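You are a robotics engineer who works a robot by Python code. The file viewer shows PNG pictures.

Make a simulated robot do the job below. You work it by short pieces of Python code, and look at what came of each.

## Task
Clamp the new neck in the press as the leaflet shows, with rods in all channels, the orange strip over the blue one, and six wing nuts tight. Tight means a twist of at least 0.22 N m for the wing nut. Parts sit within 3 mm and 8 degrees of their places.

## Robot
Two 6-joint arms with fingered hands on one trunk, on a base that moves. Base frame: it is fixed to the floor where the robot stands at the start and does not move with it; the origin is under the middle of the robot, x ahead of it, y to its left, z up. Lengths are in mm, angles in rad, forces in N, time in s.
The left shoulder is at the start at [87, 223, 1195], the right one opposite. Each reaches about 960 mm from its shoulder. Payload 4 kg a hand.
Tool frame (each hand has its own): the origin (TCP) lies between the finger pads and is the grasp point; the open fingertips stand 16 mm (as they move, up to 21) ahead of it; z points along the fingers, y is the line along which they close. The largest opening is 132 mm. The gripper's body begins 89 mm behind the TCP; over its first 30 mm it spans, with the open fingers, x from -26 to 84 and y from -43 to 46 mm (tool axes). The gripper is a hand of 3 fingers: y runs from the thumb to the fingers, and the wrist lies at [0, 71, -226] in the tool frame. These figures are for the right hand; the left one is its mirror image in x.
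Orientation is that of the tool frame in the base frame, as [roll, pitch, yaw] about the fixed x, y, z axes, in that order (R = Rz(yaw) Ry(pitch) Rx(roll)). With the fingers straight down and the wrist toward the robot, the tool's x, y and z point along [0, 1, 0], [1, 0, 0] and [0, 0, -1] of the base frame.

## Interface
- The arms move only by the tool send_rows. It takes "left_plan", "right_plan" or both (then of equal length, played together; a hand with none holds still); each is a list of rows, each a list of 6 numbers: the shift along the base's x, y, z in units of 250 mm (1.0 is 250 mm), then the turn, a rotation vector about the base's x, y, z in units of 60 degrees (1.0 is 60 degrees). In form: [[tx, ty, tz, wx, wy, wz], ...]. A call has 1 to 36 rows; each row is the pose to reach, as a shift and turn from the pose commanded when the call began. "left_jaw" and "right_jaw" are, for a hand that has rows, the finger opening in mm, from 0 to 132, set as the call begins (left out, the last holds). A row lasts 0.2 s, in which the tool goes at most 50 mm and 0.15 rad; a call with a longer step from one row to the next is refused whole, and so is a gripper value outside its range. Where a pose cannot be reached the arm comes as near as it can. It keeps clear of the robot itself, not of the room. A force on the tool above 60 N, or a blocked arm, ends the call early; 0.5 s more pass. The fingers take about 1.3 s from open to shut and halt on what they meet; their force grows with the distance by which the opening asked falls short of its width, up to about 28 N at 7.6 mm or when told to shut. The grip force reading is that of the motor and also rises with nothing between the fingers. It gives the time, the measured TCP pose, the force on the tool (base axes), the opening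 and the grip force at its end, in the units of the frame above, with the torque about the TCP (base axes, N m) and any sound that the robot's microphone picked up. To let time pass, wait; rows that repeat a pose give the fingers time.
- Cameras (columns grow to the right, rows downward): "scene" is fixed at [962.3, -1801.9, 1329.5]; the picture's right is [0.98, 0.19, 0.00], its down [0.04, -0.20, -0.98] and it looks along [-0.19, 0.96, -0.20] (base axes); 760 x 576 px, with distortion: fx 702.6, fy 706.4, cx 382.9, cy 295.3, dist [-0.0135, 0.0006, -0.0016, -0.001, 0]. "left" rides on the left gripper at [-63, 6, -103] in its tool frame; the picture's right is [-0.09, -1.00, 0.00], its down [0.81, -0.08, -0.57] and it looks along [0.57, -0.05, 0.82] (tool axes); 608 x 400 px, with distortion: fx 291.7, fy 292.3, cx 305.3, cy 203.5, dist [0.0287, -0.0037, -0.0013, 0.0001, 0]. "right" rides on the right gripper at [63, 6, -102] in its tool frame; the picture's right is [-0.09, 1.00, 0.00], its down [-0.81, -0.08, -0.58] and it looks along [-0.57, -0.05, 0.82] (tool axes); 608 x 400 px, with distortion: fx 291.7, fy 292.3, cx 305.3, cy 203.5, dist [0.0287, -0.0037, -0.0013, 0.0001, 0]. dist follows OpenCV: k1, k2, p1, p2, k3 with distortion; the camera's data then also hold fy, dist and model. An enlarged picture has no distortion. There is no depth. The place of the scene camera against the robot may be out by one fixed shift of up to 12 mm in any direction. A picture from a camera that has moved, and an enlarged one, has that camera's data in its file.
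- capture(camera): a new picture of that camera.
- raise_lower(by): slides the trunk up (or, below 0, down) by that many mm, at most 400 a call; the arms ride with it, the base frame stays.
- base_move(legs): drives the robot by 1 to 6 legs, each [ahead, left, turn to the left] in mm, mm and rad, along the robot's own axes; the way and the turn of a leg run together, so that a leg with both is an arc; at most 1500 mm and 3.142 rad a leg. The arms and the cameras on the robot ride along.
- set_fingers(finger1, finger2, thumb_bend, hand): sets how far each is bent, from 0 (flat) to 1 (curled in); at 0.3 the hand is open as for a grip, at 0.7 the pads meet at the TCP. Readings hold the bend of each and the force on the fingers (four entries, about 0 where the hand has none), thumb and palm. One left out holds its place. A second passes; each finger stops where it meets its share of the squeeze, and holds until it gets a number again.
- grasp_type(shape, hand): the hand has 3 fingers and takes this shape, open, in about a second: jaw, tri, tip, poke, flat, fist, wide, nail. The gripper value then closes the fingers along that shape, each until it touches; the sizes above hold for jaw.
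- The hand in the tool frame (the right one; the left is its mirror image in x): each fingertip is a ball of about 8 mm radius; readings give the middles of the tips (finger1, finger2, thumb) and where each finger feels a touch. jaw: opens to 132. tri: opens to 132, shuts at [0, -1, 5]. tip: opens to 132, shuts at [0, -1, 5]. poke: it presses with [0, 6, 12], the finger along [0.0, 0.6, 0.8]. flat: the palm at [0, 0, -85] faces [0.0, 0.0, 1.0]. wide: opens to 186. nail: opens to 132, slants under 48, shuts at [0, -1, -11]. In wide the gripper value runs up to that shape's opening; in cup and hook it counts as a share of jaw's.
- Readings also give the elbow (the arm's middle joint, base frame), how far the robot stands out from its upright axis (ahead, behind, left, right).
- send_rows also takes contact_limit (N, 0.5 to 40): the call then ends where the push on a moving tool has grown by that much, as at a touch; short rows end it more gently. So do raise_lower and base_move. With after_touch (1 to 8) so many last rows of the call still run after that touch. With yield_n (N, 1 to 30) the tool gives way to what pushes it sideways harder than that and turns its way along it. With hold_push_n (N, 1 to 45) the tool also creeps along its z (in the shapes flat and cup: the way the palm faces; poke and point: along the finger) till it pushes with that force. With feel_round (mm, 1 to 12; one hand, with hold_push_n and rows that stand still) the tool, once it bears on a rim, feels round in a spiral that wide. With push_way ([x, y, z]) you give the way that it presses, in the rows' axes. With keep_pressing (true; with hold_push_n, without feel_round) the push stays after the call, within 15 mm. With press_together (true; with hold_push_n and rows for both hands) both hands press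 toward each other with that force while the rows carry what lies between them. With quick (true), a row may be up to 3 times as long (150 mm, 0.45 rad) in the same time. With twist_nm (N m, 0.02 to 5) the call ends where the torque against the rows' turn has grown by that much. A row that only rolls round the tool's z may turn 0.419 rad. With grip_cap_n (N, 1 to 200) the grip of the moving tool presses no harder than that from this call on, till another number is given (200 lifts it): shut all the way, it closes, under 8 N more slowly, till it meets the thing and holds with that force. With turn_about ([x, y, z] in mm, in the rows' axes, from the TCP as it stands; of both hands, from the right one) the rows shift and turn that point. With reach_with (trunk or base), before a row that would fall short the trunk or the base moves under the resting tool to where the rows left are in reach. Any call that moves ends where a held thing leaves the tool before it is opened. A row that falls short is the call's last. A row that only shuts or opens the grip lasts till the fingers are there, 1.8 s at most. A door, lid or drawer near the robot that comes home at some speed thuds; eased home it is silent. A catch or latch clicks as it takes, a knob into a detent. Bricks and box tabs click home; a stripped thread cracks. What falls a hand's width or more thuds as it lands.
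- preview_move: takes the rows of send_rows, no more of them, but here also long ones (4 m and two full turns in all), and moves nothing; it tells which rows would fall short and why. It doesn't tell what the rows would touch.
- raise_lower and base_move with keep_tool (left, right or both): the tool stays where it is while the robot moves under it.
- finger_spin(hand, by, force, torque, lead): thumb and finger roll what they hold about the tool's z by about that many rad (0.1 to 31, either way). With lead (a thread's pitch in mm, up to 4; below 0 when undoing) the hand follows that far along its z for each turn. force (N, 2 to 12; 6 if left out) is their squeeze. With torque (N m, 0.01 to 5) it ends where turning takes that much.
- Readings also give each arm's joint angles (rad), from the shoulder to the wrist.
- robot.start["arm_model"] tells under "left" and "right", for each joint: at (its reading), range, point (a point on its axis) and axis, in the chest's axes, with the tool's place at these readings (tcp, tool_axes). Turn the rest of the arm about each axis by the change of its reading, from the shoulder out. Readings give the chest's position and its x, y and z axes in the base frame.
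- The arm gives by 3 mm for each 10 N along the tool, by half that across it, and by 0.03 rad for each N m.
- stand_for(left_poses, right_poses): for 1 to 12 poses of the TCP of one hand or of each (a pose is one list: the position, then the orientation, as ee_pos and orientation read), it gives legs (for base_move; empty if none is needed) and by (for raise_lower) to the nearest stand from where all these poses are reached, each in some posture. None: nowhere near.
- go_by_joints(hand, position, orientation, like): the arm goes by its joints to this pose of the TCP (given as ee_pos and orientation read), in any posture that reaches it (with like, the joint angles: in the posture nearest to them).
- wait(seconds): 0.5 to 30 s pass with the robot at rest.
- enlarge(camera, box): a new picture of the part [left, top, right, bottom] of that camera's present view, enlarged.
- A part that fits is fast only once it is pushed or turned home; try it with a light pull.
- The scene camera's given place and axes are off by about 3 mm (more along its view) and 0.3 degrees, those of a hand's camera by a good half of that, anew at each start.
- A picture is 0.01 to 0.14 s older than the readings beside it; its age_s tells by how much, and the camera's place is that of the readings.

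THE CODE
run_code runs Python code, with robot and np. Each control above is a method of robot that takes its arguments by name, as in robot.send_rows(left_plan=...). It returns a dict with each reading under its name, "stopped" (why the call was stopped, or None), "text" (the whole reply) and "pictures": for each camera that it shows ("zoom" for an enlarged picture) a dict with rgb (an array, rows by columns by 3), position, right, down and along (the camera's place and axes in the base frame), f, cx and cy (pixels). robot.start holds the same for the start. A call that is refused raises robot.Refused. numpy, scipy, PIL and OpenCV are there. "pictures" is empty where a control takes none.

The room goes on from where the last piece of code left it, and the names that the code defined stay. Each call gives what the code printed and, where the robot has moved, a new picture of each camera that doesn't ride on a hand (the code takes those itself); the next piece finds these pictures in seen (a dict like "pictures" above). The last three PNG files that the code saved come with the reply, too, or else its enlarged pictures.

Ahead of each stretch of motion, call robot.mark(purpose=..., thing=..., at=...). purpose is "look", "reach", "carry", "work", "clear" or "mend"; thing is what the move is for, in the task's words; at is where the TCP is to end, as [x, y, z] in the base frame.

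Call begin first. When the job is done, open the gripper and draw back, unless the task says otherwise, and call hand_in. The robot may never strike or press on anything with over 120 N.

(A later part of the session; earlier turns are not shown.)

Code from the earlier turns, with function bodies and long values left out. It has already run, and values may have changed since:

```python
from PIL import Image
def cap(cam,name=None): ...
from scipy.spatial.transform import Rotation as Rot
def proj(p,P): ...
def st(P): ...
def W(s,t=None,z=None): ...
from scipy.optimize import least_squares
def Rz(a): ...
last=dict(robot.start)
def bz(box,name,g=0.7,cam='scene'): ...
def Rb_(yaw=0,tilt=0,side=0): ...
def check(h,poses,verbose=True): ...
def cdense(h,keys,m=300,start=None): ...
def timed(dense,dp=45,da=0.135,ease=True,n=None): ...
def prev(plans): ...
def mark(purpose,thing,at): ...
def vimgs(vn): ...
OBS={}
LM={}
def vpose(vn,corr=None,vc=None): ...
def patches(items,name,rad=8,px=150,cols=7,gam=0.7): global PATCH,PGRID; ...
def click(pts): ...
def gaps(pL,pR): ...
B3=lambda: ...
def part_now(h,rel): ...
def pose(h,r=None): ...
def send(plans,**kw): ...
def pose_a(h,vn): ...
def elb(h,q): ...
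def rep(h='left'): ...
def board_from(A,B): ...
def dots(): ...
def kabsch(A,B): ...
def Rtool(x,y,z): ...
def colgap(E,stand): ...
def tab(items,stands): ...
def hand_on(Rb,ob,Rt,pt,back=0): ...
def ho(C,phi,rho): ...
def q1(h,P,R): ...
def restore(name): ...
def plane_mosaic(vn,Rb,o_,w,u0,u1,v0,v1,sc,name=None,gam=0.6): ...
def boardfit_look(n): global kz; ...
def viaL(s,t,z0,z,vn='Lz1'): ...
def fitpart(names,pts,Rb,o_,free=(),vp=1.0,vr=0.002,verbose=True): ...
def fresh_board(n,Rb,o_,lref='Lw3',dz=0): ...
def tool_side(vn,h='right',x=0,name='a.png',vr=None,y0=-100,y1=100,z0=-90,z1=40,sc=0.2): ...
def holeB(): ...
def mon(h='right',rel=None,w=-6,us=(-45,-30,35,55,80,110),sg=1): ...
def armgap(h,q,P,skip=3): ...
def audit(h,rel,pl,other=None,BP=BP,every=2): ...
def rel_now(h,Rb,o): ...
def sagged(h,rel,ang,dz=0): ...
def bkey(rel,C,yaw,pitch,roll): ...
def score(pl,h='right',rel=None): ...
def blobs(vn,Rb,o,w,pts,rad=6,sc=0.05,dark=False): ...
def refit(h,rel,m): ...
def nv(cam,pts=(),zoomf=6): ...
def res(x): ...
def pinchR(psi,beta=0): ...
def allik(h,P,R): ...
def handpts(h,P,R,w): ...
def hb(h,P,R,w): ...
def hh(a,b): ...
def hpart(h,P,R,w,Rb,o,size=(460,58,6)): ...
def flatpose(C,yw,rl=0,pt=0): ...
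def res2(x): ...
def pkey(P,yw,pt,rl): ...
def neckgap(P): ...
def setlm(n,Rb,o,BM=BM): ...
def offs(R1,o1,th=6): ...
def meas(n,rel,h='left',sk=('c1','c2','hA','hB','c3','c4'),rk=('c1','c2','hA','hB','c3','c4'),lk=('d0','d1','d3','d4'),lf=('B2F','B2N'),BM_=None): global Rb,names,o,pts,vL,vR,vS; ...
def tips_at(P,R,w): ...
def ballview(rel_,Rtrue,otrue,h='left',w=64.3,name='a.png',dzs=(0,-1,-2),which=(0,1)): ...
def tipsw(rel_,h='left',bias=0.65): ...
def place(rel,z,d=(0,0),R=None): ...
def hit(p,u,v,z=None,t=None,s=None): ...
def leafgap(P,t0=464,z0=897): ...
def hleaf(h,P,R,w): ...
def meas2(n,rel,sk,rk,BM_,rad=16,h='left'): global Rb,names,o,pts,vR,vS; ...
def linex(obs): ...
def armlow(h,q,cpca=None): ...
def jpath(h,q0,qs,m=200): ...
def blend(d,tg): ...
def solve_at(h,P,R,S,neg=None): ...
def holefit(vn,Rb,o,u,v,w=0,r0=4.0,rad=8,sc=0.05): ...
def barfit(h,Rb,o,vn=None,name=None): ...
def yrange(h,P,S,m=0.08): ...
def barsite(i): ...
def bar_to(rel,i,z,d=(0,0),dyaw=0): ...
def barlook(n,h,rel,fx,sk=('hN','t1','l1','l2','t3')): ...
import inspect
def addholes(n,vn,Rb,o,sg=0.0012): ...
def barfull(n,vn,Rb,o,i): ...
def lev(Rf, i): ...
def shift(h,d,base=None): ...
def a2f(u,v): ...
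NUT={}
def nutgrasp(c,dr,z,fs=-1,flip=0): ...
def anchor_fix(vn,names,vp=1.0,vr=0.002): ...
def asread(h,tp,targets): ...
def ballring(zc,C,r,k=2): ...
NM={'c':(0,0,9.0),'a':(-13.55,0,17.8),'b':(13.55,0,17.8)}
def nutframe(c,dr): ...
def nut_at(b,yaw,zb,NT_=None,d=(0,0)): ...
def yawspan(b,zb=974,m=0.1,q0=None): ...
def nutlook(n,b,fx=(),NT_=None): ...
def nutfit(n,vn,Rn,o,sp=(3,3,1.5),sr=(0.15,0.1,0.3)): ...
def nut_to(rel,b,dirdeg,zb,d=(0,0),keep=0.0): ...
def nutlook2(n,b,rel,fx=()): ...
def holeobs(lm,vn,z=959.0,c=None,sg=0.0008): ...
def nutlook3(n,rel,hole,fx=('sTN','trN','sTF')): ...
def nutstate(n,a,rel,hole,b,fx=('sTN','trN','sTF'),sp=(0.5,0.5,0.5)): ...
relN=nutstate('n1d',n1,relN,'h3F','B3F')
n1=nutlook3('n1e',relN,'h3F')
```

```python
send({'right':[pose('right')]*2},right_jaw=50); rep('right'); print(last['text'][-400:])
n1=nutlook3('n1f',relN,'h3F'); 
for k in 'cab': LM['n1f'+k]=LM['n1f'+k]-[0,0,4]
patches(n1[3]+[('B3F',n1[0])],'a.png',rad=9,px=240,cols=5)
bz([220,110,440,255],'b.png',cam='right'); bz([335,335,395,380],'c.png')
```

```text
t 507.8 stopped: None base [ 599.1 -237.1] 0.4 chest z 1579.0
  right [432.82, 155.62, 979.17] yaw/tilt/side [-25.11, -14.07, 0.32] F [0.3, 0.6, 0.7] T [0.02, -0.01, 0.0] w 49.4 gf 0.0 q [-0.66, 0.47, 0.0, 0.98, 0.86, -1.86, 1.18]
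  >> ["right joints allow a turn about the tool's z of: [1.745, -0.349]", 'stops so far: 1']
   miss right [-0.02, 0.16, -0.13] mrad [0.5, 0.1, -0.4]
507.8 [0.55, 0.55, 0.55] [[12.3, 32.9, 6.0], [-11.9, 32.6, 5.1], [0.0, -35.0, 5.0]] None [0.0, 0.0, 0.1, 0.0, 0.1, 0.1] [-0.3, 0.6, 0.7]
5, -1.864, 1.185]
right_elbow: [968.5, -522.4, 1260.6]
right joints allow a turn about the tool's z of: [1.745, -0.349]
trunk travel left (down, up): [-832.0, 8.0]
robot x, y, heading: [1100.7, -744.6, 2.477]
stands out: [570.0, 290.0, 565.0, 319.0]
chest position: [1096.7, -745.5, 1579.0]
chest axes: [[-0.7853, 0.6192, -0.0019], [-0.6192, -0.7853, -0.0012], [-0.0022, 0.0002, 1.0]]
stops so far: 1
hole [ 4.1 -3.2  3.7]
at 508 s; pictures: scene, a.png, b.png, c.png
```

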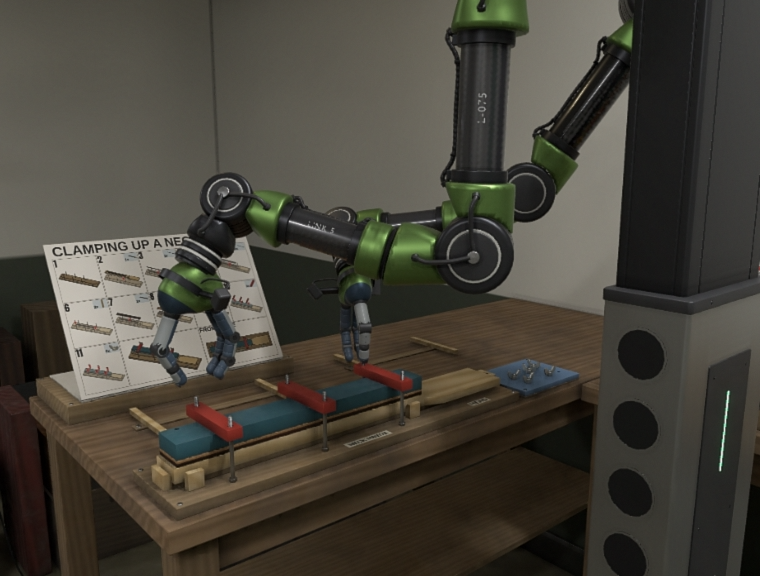

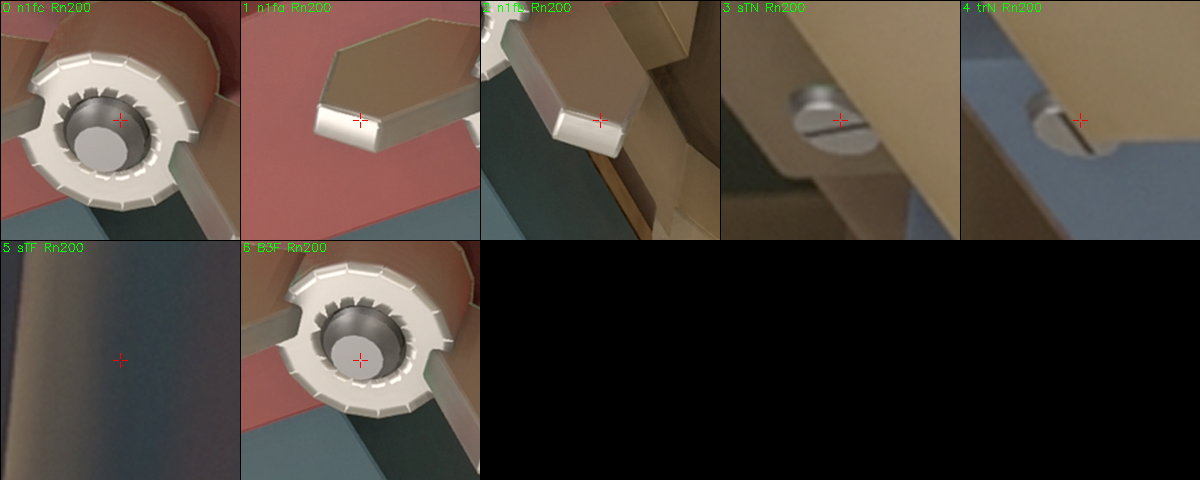

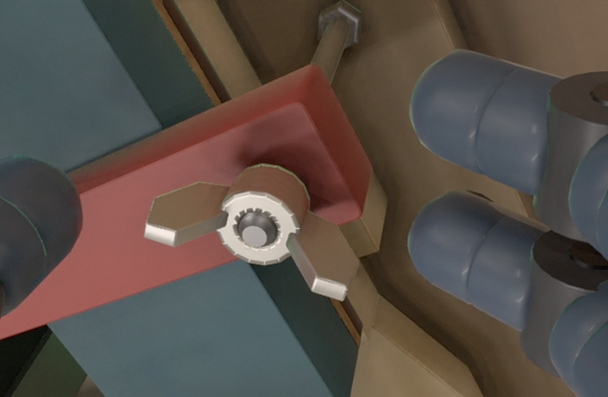

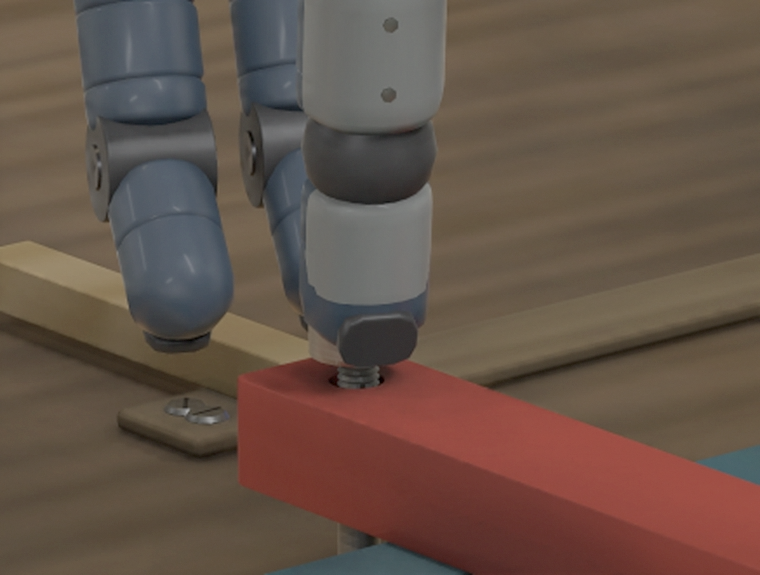

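```python
click([(106,134),(348,129),(589,133),(836,130),(1074,133),(357,357)])
def nutonbolt(n,vn,b,dr,zb,verbose=True):
    "nut centred on bolt b: base height, wing direction, tilts"
    c,Rc=vpose(vn); B=st(LM[b]); O=[(np.array(NM[k],float),*OBS[(n+k,vn)]) for k in NM if (n+k,vn) in OBS]
    def rs(x):
        R=Rot.from_rotvec([x[4],x[5],0]).as_matrix()@Rz(np.deg2rad(dr+x[1])); r=[]
        for a,xy,sg in O:
            Y=Rc.T@(W(R@(a-[0,0,4.5])+[B[0]+x[2],B[1]+x[3],zb+x[0]+4.5])-c); r+=list((Y[:2]/Y[2]-xy)/(0.08/Y[2]))
        return np.r_[r,x[0]/10,x[1]/100,x[2:4]/0.12,x[4:]/0.02]
    so=least_squares(rs,np.zeros(6)); x=so.x
    print('base z %.2f dir %.1f'%(zb+x[0],dr+x[1]),'off',x[2:4].round(2).tolist(),'tilt',np.rad2deg(x[4:]).round(1).tolist(),'res',so.fun[:-6].round(1).tolist()); return zb+x[0],dr+x[1]
anchor_fix(n1[0],('B3F','sTN','trN')); zb,dr=nutonbolt('n1f',n1[0],'B3F',49,963); tp=pose_a('right',n1[0]); print(st(tp[0]).round(2))
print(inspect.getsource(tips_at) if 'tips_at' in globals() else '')
```

```text
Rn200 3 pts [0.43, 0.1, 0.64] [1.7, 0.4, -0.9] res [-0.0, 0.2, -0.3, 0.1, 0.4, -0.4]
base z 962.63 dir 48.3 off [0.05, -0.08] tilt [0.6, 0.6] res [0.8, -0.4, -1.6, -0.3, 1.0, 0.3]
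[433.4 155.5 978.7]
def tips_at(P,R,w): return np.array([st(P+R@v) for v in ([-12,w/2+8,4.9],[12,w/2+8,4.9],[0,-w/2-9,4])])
at 508 s; pictures: none, as the robot has not moved
```

```python
TH=np.array([0,-34.5,4.8])
def thumb_at(b,th,r,z,R,T=None):
    c=st(LM[b]); a=np.deg2rad(th); return W(c[0]+r*np.cos(a),c[1]+r*np.sin(a),z)-R@(TH if T is None else T),R
def thumb_pol(b,P,T=None):
    x=st(P[0]+P[1]@(TH if T is None else T))-st(LM[b]); return np.rad2deg(np.arctan2(x[1],x[0])).round(1),np.hypot(*x[:2]).round(1),(x[2]+st(LM[b])[2]).round(1)
print(thumb_pol('B3F',tp)); R=tp[1]
ths=np.arange(270,-211,-30.); path=[thumb_at('B3F',262,27,976.5,R),thumb_at('B3F',282,20,975.5,R)]+[thumb_at('B3F',a,17.3,975.3-(270-a)/360*0.8,R) for a in ths]
pr=asread('right',tp,path); check('right',pr)
mark('work','wing nuts',pr[-1][0]); send({'right':pr},contact_limit=4); rep('right')
def nutlook4(n,b,dr,zb,fx=('sTN','trN','sTF','B3N')):
    setlm(n,Rz(np.deg2rad(dr)),np.r_[st(LM[b])[:2],zb],NM); vn=nv('right',[LM[n+k] for k in 'cab']+[LM[k] for k in fx],zoomf=5)
    return vn,[(n+k,vn) for k in 'cab']+[(k,vn) for k in (b,)+tuple(fx)]
a=nutlook4('n1g','B3F',-250,961.5); patches(a[1],'a.png',rad=9,px=240,cols=5); cap('right','b.png'); bz([335,335,395,380],'c.png')
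```

```text
(np.float64(-126.5), np.float64(34.4), np.float64(982.5))
  right: 19 rows, min margin 0.10 at 12, max dq 0.06, elbow z>= 1256, end q [-0.62, 0.59, 0.0, 0.75, 0.81, -1.83, 1.07]
t 515.5 stopped: None base [ 599.  -237.2] 0.4 chest z 1579.0
  right [439.0, 191.77, 972.37] yaw/tilt/side [-25.15, -14.04, 0.16] F [-1.3, -2.2, 0.4] T [-0.03, 0.02, -0.02] w 50.0 gf 0.1 q [-0.62, 0.58, 0.0, 0.77, 0.82, -1.83, 1.08]
  >> ["right joints allow a turn about the tool's z of: [1.745, -4.189]", 'stops so far: 1']
   miss right [0.69, -0.15, 1.43] mrad [1.7, 2.4, -1.5]
515.5 [0.55, 0.55, 0.55] [[12.3, 32.9, 6.0], [-11.9, 32.6, 5.1], [0.2, -34.6, 4.1]] [None, None, [-4.8, -28.1, 2.8]] [0.0, 0.0, 0.0, 0.0, 2.4, 0.0] [0.9, -2.4, 0.4]
at 516 s; pictures: scene, a.png, b.png, c.png
```

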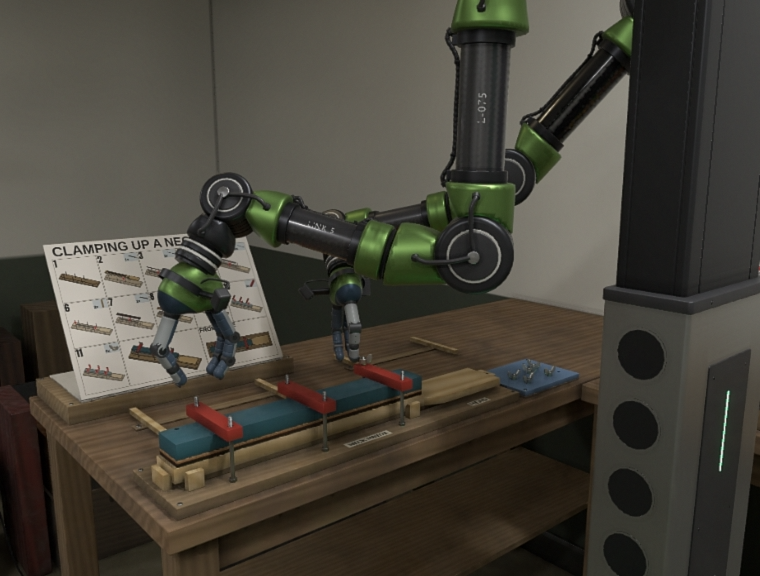

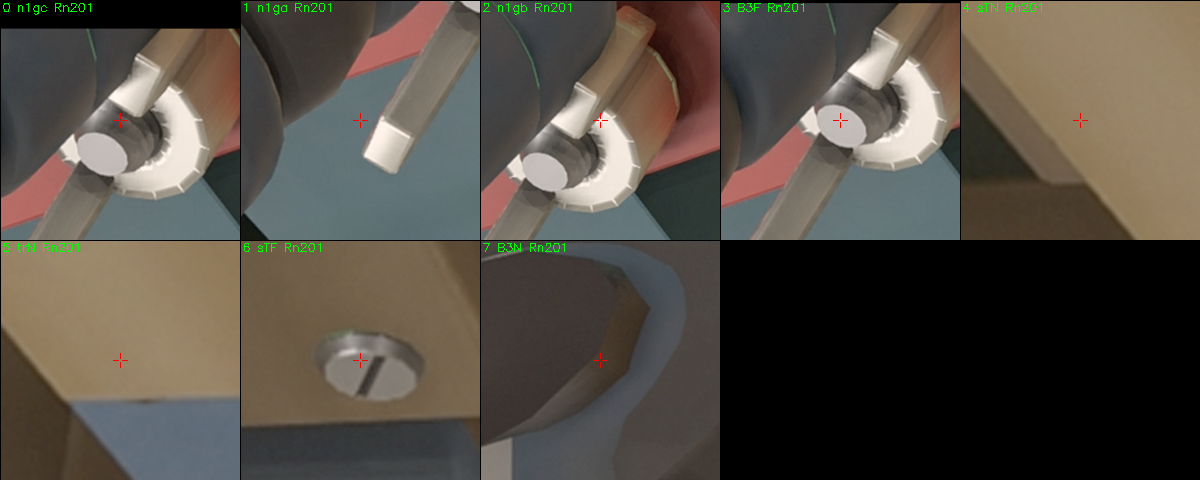

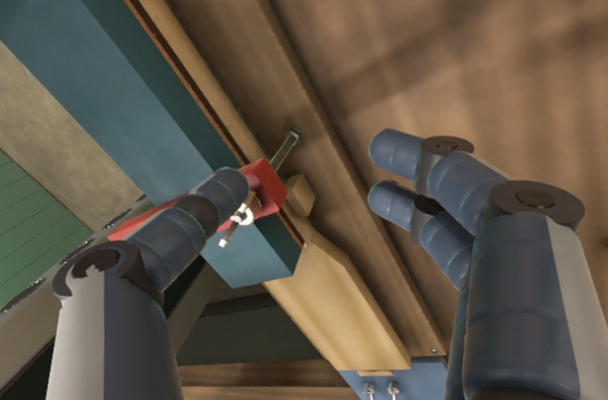

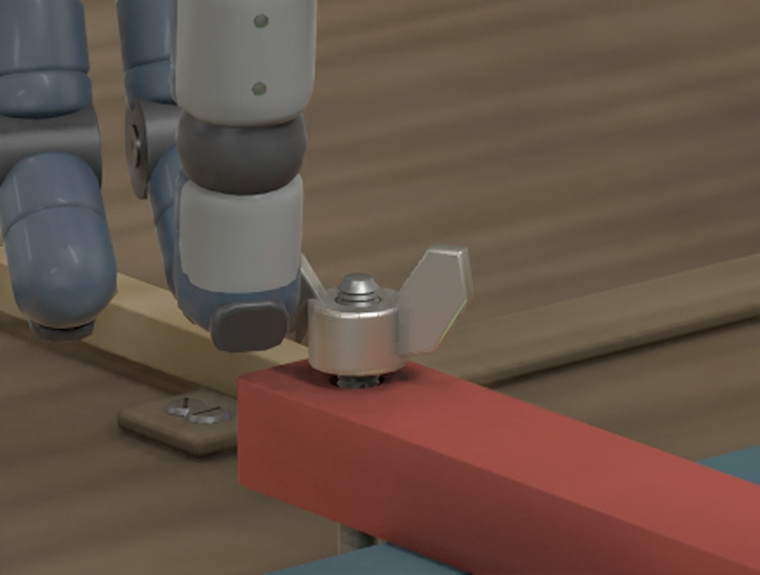

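```python
click([(389,144),(578,108),(1+840,126),(371,376)]); anchor_fix(a[0],('B3F','sTF')); tp=pose_a('right',a[0]); print(thumb_pol('B3F',tp))
R=tp[1]; ths=np.arange(120,-511,-30.); path=[thumb_at('B3F',x,17.8,974.5-(150-x)/360*0.9,R) for x in ths]
pr=asread('right',tp,path); check('right',pr); print(len(pr))
send({'right':pr}); rep('right'); bz([335,335,395,380],'c.png'); bz([150,130,370,275],'b.png',cam='right')
```

```text
Rn201 2 pts [-0.3, -0.07, 0.71] [1.1, -0.8, -0.2] res [0.1, 0.1, -0.1, -0.2]
(np.float64(151.1), np.float64(17.2), np.float64(975.4))
  right: 22 rows, min margin 0.10 at 4, max dq 0.06, elbow z>= 1257, end q [-0.63, 0.52, 0.0, 0.86, 0.83, -1.84, 1.11]
22
t 520.6 stopped: None base [ 599.  -237.3] 0.4 chest z 1579.0
  right [439.25, 174.35, 969.43] yaw/tilt/side [-25.1, -14.11, 0.18] F [-1.2, -2.5, -0.3] T [-0.0, -0.03, 0.0] w 54.6 gf 0.2 q [-0.64, 0.52, 0.0, 0.86, 0.83, -1.84, 1.11]
  >> ["right joints allow a turn about the tool's z of: [1.745, -0.698]", 'stops so far: 1']
   miss right [0.64, -0.24, -0.41] mrad [-1.3, 0.1, 0.9]
520.6 [0.55, 0.55, 0.52] [[12.3, 32.9, 6.0], [-11.9, 32.6, 5.1], [-0.5, -38.6, 3.8]] [None, None, [1.5, -32.6, 3.1]] [0.1, 0.0, 0.0, 0.0, 3.0, 0.1] [1.2, -2.5, -0.3]
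at 521 s; pictures: scene, c.png, b.png
```

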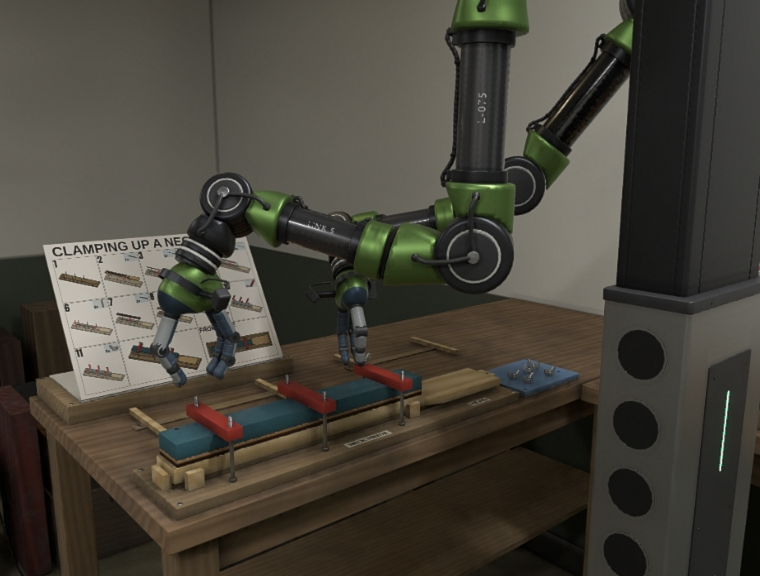

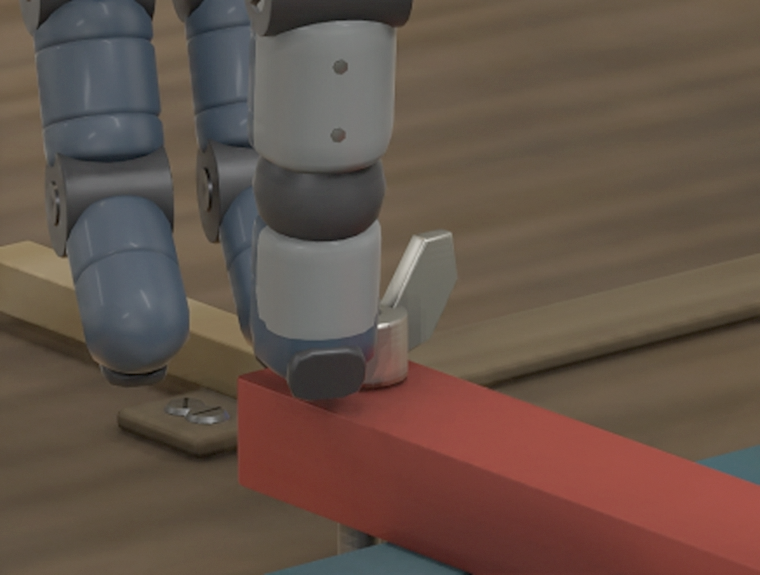

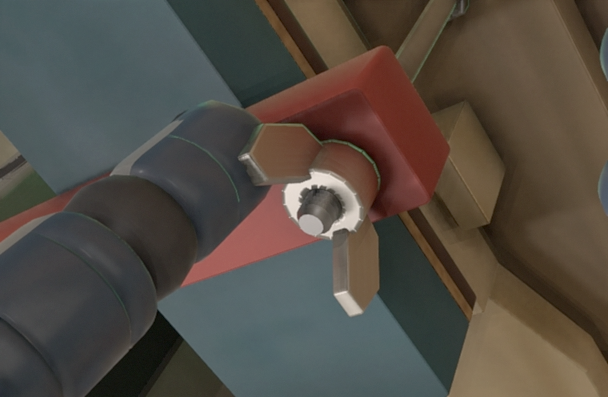

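```python
def nutgrasp(c,dr,z,fs=-1,flip=0,tilt=2.0):
    yaw=dr-90-14*fs+flip; R=Rb_(yaw,tilt); x=(B3().T@R)[:,0]; y=(B3().T@R)[:,1]
    return W(np.array([c[0],c[1],z])-6.1*fs*x+0.1*y),R
hv=nutgrasp(*NUT['B'],908); p0=st(pose('right')[0]); R0=pose('right')[1]
kR=[(W(p0+[-1,-2,20]),R0),(W(500,160,1018),Rb_(-42,-8)),(W(730,105,965),Rb_(-80,1)),hv]
pr=timed(cdense('right',kR)); check('right',pr); g=gaps([],pr); print([st(x[0]).round().tolist() for x in pr]); print([float(hb('right',*x,50)) for x in pr])
if g>12 and prev({'right':pr}):
    mark('reach','wing nuts',hv[0]); send({'right':pr},right_jaw=44)
    vB=nv('right',[LM['wnB'+k] for k in 'cab']+[LM[k] for k in ('sTF','sTN','trN')],zoomf=5)
    patches([('wnB'+k,vB) for k in 'cab']+[(k,vB) for k in ('sTF','sTN','trN')],'a.png',rad=7,px=200,cols=6); Image.fromarray(vimgs(vB)[0]['rgb']).save('b.png')
    bz([335,340,425,407],'c.png')
```

```text
right: 12 rows, min margin 0.10 at 0, max dq 0.26, elbow z>= 1204, end q [0.14, -0.31, 0.0, 1.77, 0.65, -1.61, 1.34]
  arm gap 203 at 0
[[440.0, 171.0, 995.0], [464.0, 166.0, 1010.0], [491.0, 162.0, 1017.0], [524.0, 155.0, 1017.0], [562.0, 145.0, 1013.0], [603.0, 134.0, 1006.0], [645.0, 124.0, 996.0], [685.0, 114.0, 983.0], [726.0, 106.0, 967.0], [761.0, 101.0, 941.0], [781.0, 98.0, 918.0], [789.0, 97.0, 908.0]]
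[16.8, 29.1, 44.3, 65.1, 94.0, 123.1, 156.7, 191.4, 223.6, 253.8, 272.9, 280.9]
every row is in reach
t 524.3 stopped: None base [ 599.  -237.2] 0.4 chest z 1578.7
  right [789.02, 98.26, 907.15] yaw/tilt/side [-85.75, 2.05, 0.05] F [-0.1, -1.1, 0.3] T [-0.01, -0.02, -0.01] w 45.2 gf 0.1 q [0.13, -0.3, 0.0, 1.76, 0.65, -1.61, 1.35]
  >> ["right joints allow a turn about the tool's z of: [1.396, -0.698]", 'stops so far: 1']
   miss right [0.25, 0.97, -0.85] mrad [-0.8, -0.9, 2.6]
at 524 s; pictures: scene, a.png, b.png, c.png
```

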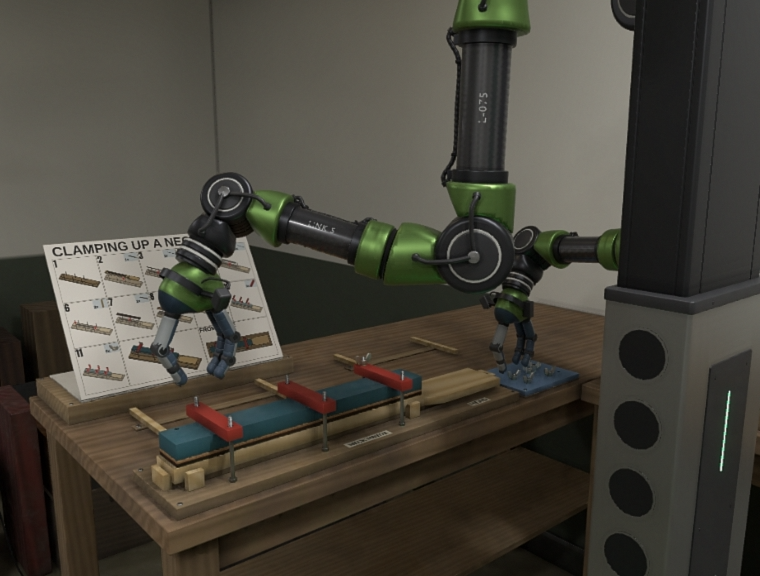

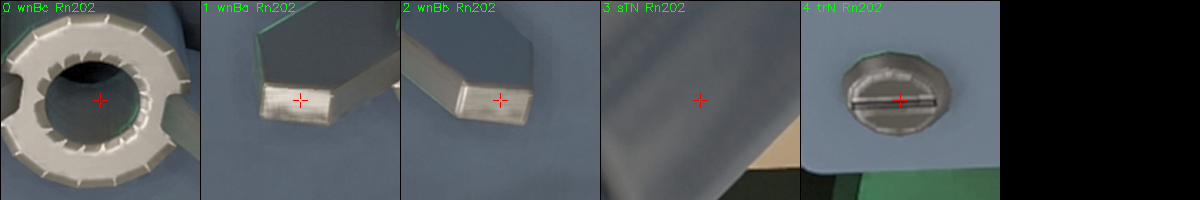

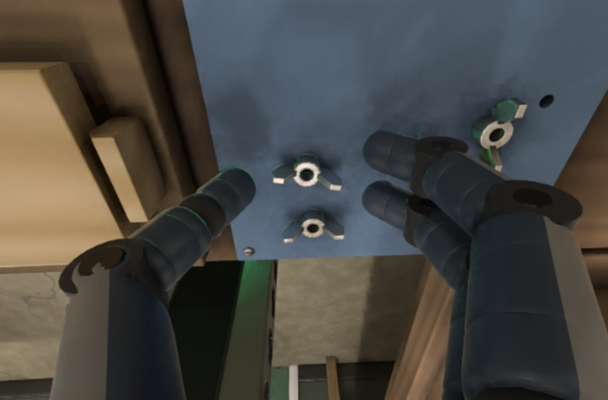

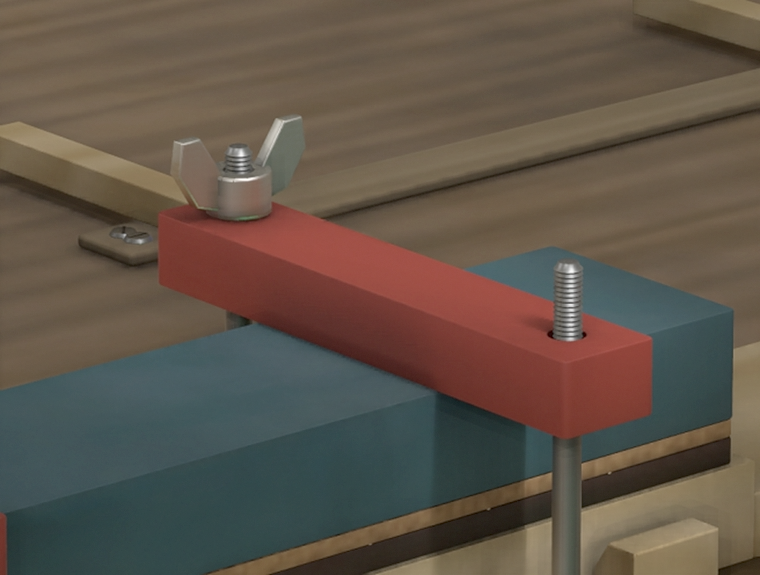

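```python
click([(92,103),(296,105),(494,104),(893,103)]); anchor_fix(vB,('wnBc','wnBa','wnBb','trN'))
bz([348,348,378,371],'c.png')
```

```text
Rn202 4 pts [-0.01, -0.42, -0.18] [-0.0, 0.8, -0.1] res [0.9, 0.5, -0.9, -0.6, -0.2, -0.1, 0.3, 0.1]
at 524 s; pictures: c.png
```

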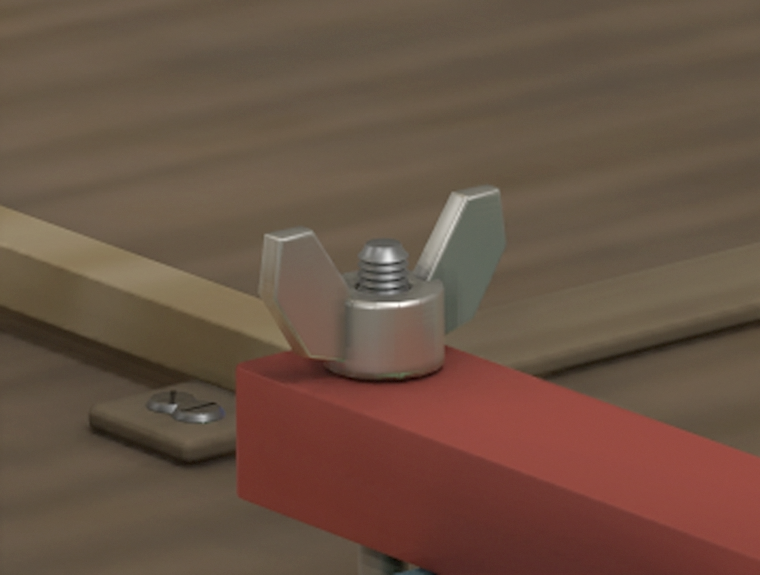

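```python
def godown(n,vn,z=890.9,fs=-1,flip=0,fx=('trN',)):
    tg=nutgrasp(*NUT[n],z,fs,flip); tp=pose_a('right',vn)
    pr=asread('right',tp,timed(cdense('right',[(W(st(tg[0])+[0,0,9]),tg[1]),tg],start=tp),n=4))
    mark('reach','wing nuts',tg[0]); send({'right':pr},contact_limit=2); rep('right')
    v=nv('right',[LM['wn'+n+k] for k in 'cab']+[LM[k] for k in fx],zoomf=5)
    patches([('wn'+n+k,v) for k in 'cab']+[(k,v) for k in fx],'a.png',rad=7,px=200,cols=6); bz([220,130,440,275],'b.png',cam='right'); return v,tg
def ongrip(n,v,tg,fx=('trN',)):
    anchor_fix(v,['wn'+n+k for k in 'cab']+list(fx)); tp=pose_a('right',v); d=st(tg[0])-st(tp[0]); print('to go',d.round(2),'rot',(B3().T@Rot.from_matrix(tg[1]@tp[1].T).as_rotvec()*57.3).round(2)); return tp,d
vB2,tg=godown('B',vB,fx=('trN','wnEc','wnCc'))
```

```text
t 526.0 stopped: None base [ 599.1 -237.1] 0.4 chest z 1578.7
  right [787.71, 98.78, 891.33] yaw/tilt/side [-86.21, 2.11, 0.12] F [0.1, 0.5, 0.7] T [0.01, -0.02, 0.01] w 45.2 gf 0.1 q [0.13, -0.3, 0.0, 1.71, 0.65, -1.56, 1.33]
  >> ["right joints allow a turn about the tool's z of: [1.396, -0.873]", 'stops so far: 1']
   miss right [-0.63, 1.79, 0.44] mrad [-2.1, -2.6, -5.0]
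526.0 [0.57, 0.56, 0.57] [[11.4, 30.4, 5.2], [-11.8, 31.0, 4.9], [-0.4, -30.4, 5.0]] None [0.0, 0.0, 0.0, 0.0, 0.1, 0.1] [-0.3, 0.4, 0.7]
at 526 s; pictures: scene, a.png, b.png
```

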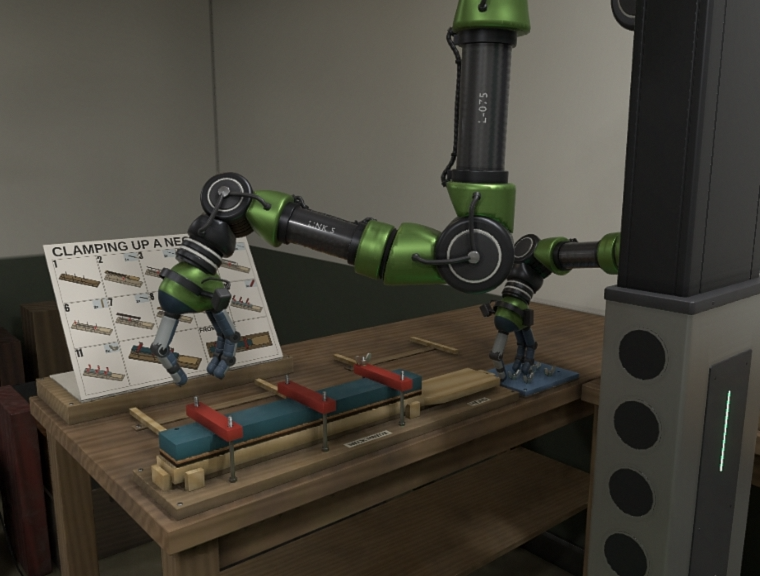

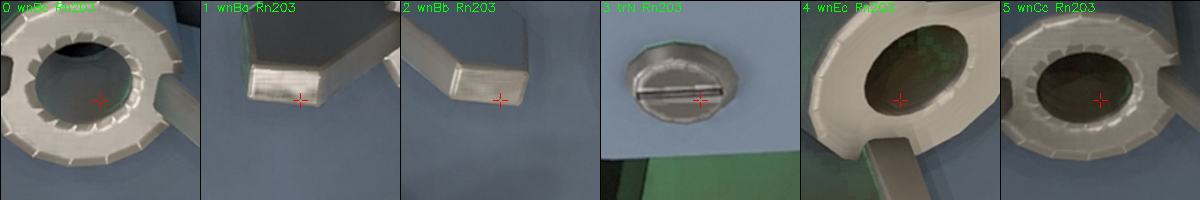

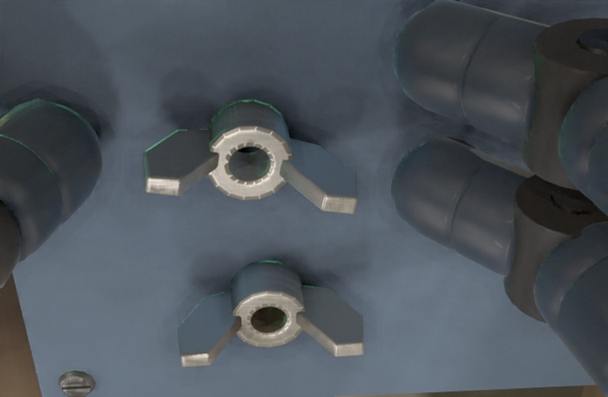

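```python
click([(83,82),(285,85),(489,87),(679,92),(1084,88)]); tp,d=ongrip('B',vB2,tg,('trN','wnCc'))
for k in 'cab': print(k,(tp[1].T@(LM['wnB'+k]-tp[0])).round(2))
```

```text
Rn203 5 pts [1.34, -0.04, 1.45] [0.1, 1.5, -0.1] res [1.1, 1.3, -1.0, 0.0, -0.7, -0.7, 0.3, -0.7, 0.6, 0.3]
to go [0.  0.2 0.1] rot [0.1 0.2 0.3]
c [-5.9 -0.3  8.6]
a [ -2.6 -13.3  -0.7]
b [-9.1 13.   0.2]
at 526 s; pictures: none, as the robot has not moved
```

```python
send({'right':[pose('right')]},right_jaw=28,grip_cap_n=4); rep('right'); bz([220,130,440,275],'b.png',cam='right')
```

```text
t 527.2 stopped: None base [ 599.1 -237.1] 0.4 chest z 1578.7
  right [787.77, 98.68, 891.33] yaw/tilt/side [-86.2, 2.11, 0.13] F [-0.0, 0.2, 1.0] T [-0.01, 0.0, 0.02] w 30.1 gf 3.8 q [0.13, -0.3, 0.0, 1.71, 0.65, -1.56, 1.33]
  >> ["right joints allow a turn about the tool's z of: [1.396, -0.873]", 'stops so far: 1']
   miss right [0.06, -0.1, 0.0] mrad [-0.1, 0.0, 0.1]
527.2 [0.61, 0.6, 0.61] [[11.4, 22.5, 4.7], [-12.1, 24.0, 5.1], [0.3, -23.1, 3.5]] [None, [-10.1, 17.6, 6.2], [-1.0, -14.3, 4.1]] [0.0, 2.2, 0.0, 0.0, 2.2, 0.0] [-0.2, 0.1, 1.0]
at 527 s; pictures: scene, b.png
```

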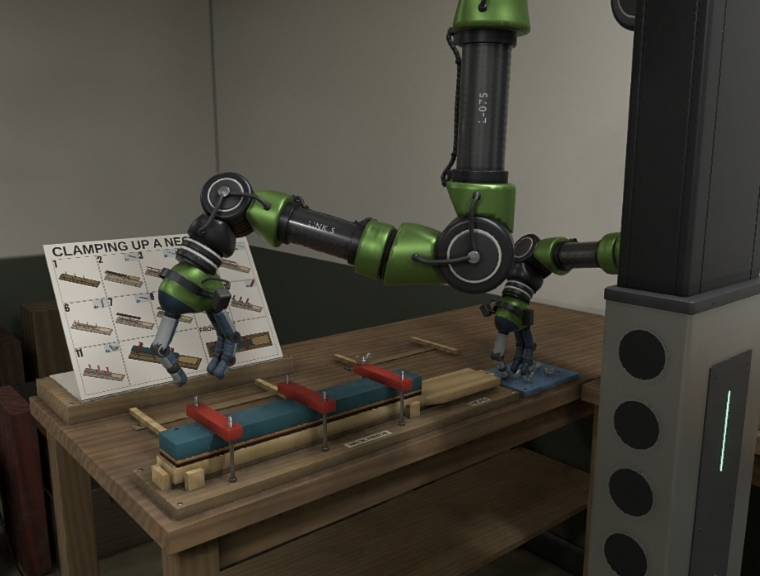

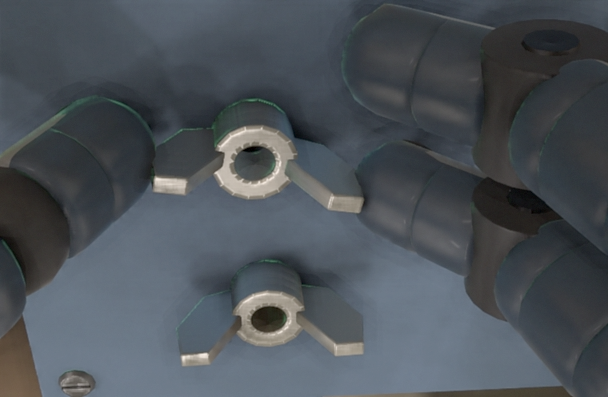

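```python
def carrynut(n,tp,b,yaw,name,fx,dp=34,via=None,sh=0.8):
    global relN
    Rn,on=nutframe(*NUT[n]); on=on+sh*(B3().T@tp[1])[:,1]*[1,1,0]; relN=(tp,Rn,on)
    y0=np.rad2deg(np.arctan2(*(B3().T@tp[1])[[1,0],1]))-90
    dy=(yaw-y0+180)%360-180
    hv=nut_to(relN,b,NUT[n][1]+dy,987.2); p0=st(pose('right')[0]); R0=pose('right')[1]; e=st(hv[0])
    Rm=lambda f: Rot.from_rotvec(f*Rot.from_matrix(hv[1]@R0.T).as_rotvec()).as_matrix()@R0
    u=(p0-e)*[1,1,0]; L=np.linalg.norm(u); u/=L
    kR=[(W(p0+[0,0,16]),R0),(W(p0-u*55+[0,0,75]),Rm(0.12)),(W(*(p0-u*min(240,L*0.65))[:2],1018),Rm(min(0.7,240/L))),(W(e+u*30+[0,0,12]),Rm(0.97)),hv]
    pr=timed(cdense('right',kR),dp=dp); m,_=check('right',pr); g=gaps([],pr); print([float(hb('right',*x,29)) for x in pr])
    if g>12 and prev({'right':pr}):
        mark('carry','wing nuts',hv[0]); send({'right':pr}); rep('right'); return look2(name,relN,(b,)+tuple(fx))
def look2(n,rel,fx):
    Rn,o=part_now('right',rel); setlm(n,Rn,o,NM)
    vn=nv('right',[LM[n+k] for k in 'cab']+[LM[k] for k in fx],zoomf=5); vs=nv('scene',[LM[n+k] for k in 'cab'])
    patches([(n+k,vn) for k in 'cab']+[(k,vn) for k in fx]+[(n+k,vs) for k in 'cab'],'a.png',rad=7,px=240,cols=5)
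    bz([220,110,440,255],'b.png',cam='right'); u,v=proj(vimgs(vs)[0],LM[n+'c']); bz([int(u)-30,int(v)-20,int(u)+30,int(v)+25],'c.png'); return n,vn,vs,Rn,o
def fit2(a,b):
    n,vn,vs,Rn,o=a; R2,o2=fitpart([n+k for k in NM],list(NM.values()),Rn,o,free=(vn,)); tp=pose_a('right',vn)
    print('off bolt',(o2-st(LM[b])).round(2).tolist(),'axis',R2[:,2].round(3).tolist(),'dir',np.rad2deg(np.arctan2(R2[1,0],R2[0,0])).round(1),'in tool',(tp[1].T@(W(o2)-tp[0])).round(2).tolist()); return (tp,R2,o2)
a=carrynut('B',tp,'B3N',-84,'n2a',('B2N','sTN','B1N'))
```

```text
right: 14 rows, min margin 0.37 at 1, max dq 0.12, elbow z>= 1203, end q [-0.97, 0.01, 0.0, 1.75, 0.43, -1.26, 2.42]
  arm gap 102 at 13
[285.4, 269.2, 245.1, 219.4, 193.9, 168.9, 143.3, 116.3, 89.5, 65.0, 43.5, 28.2, 21.1, 21.3]
every row is in reach
t 531.0 stopped: None base [ 599.1 -237.1] 0.4 chest z 1580.5
  right [437.43, 50.21, 1003.2] yaw/tilt/side [-84.2, 2.04, -0.09] F [0.1, 0.8, -0.4] T [0.02, -0.02, -0.01] w 28.4 gf 1.2 q [-0.98, 0.0, 0.0, 1.75, 0.42, -1.24, 2.42]
  >> ["right joints allow a turn about the tool's z of: [0.349, -1.222]", 'stops so far: 1']
   miss right [0.02, -3.22, -1.57] mrad [3.5, 2.8, -3.4]
531.0 [0.61, 0.6, 0.62] [[12.3, 23.2, 4.8], [-12.1, 24.0, 5.1], [0.3, -23.1, 3.5]] [None, [-10.4, 17.7, 5.9], [-2.1, -15.6, 5.9]] [0.1, 1.7, 0.1, 0.1, 1.7, 0.0] [-0.6, 0.6, -0.4]
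at 531 s; pictures: scene, a.png, b.png, c.png
```

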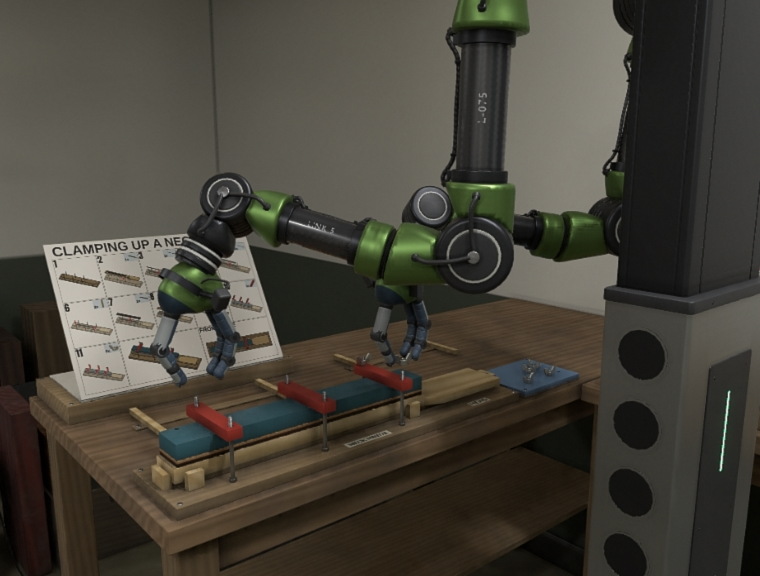

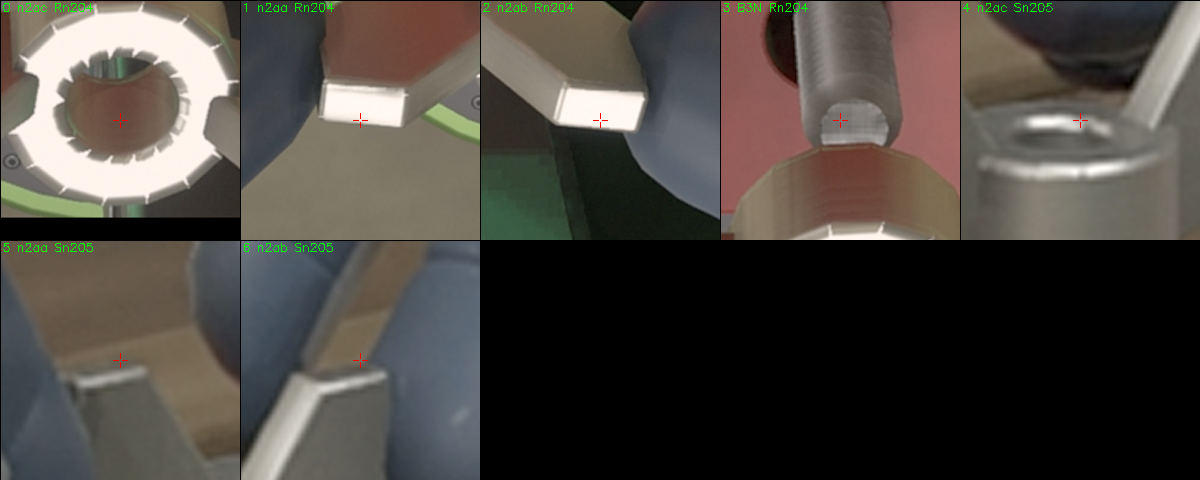

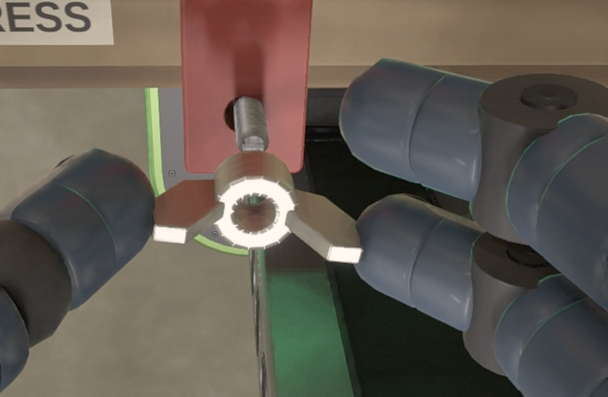

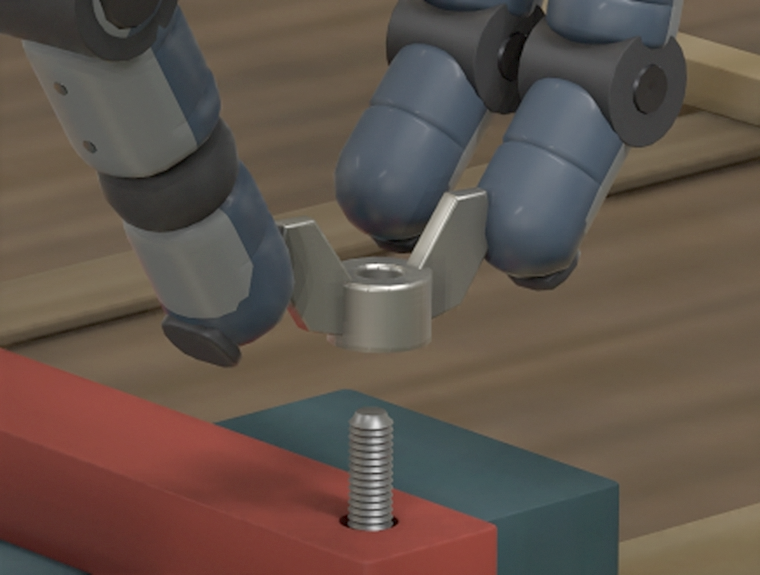

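```python
click([(123,102),(362,103),(601,109),(854,128),(1065,134),(109,375),(345,376)]); relN=fit2(a,'B3N')
def nut_step(b,zs,rel=None):
    rel=rel or relN; dr=np.rad2deg(np.arctan2(rel[1][1,0],rel[1][0,0])); tp=rel[0]; c=st(LM[b]); out=[]
    for z in zs: out.append((tp[0]+B3()@(np.r_[c[:2],z]-rel[2]),tp[1]))
    return asread('right',tp,out)
holeX,ha=holeobs('h3N',a[1],z=959.3,c=st(LM['B3N'])); LM['h3N']=holeX; print(st(holeX).round(2),ha)
```

```text
res [0.2, 0.2, -0.4, 0.1, 0.4, 0.4, -1.1, 0.3, -0.1, -0.1, 0.3, -0.1, -0.7, -0.5] {'Rn204': [-0.6, -0.31, -0.01]}
off bolt [-0.4, -1.87, 10.58] axis [-0.007, -0.036, 0.999] dir -8.5 in tool [-4.92, 0.5, 18.42]
[438.   46.5 959.3] [-0.8 -1.1  4.1]
at 531 s; pictures: none, as the robot has not moved
```

```python
send({'right':nut_step('B3N',(980.5,975.6))}); rep('right')
a=look2('n2b',relN,('h3N',))
```

```text
t 531.9 stopped: None base [ 599.1 -237.1] 0.4 chest z 1580.5
  right [436.69, 53.4, 995.29] yaw/tilt/side [-84.17, 2.09, -0.18] F [0.3, -0.7, -0.2] T [-0.04, -0.0, -0.01] w 28.4 gf 1.6 q [-0.98, 0.0, 0.0, 1.73, 0.43, -1.22, 2.4]
  >> ["right joints allow a turn about the tool's z of: [0.349, -1.396]", 'stops so far: 1']
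   miss right [-1.14, 1.31, 1.07] mrad [1.7, -0.7, 0.7]
531.9 [0.61, 0.6, 0.62] [[12.3, 23.2, 4.8], [-12.1, 24.0, 5.1], [0.3, -23.1, 3.5]] [None, [-10.0, 17.6, 6.5], [-2.3, -15.4, 5.5]] [0.1, 1.7, 0.0, 0.1, 1.7, 0.0] [0.7, -0.2, -0.2]
at 532 s; pictures: scene, a.png, b.png, c.png
```

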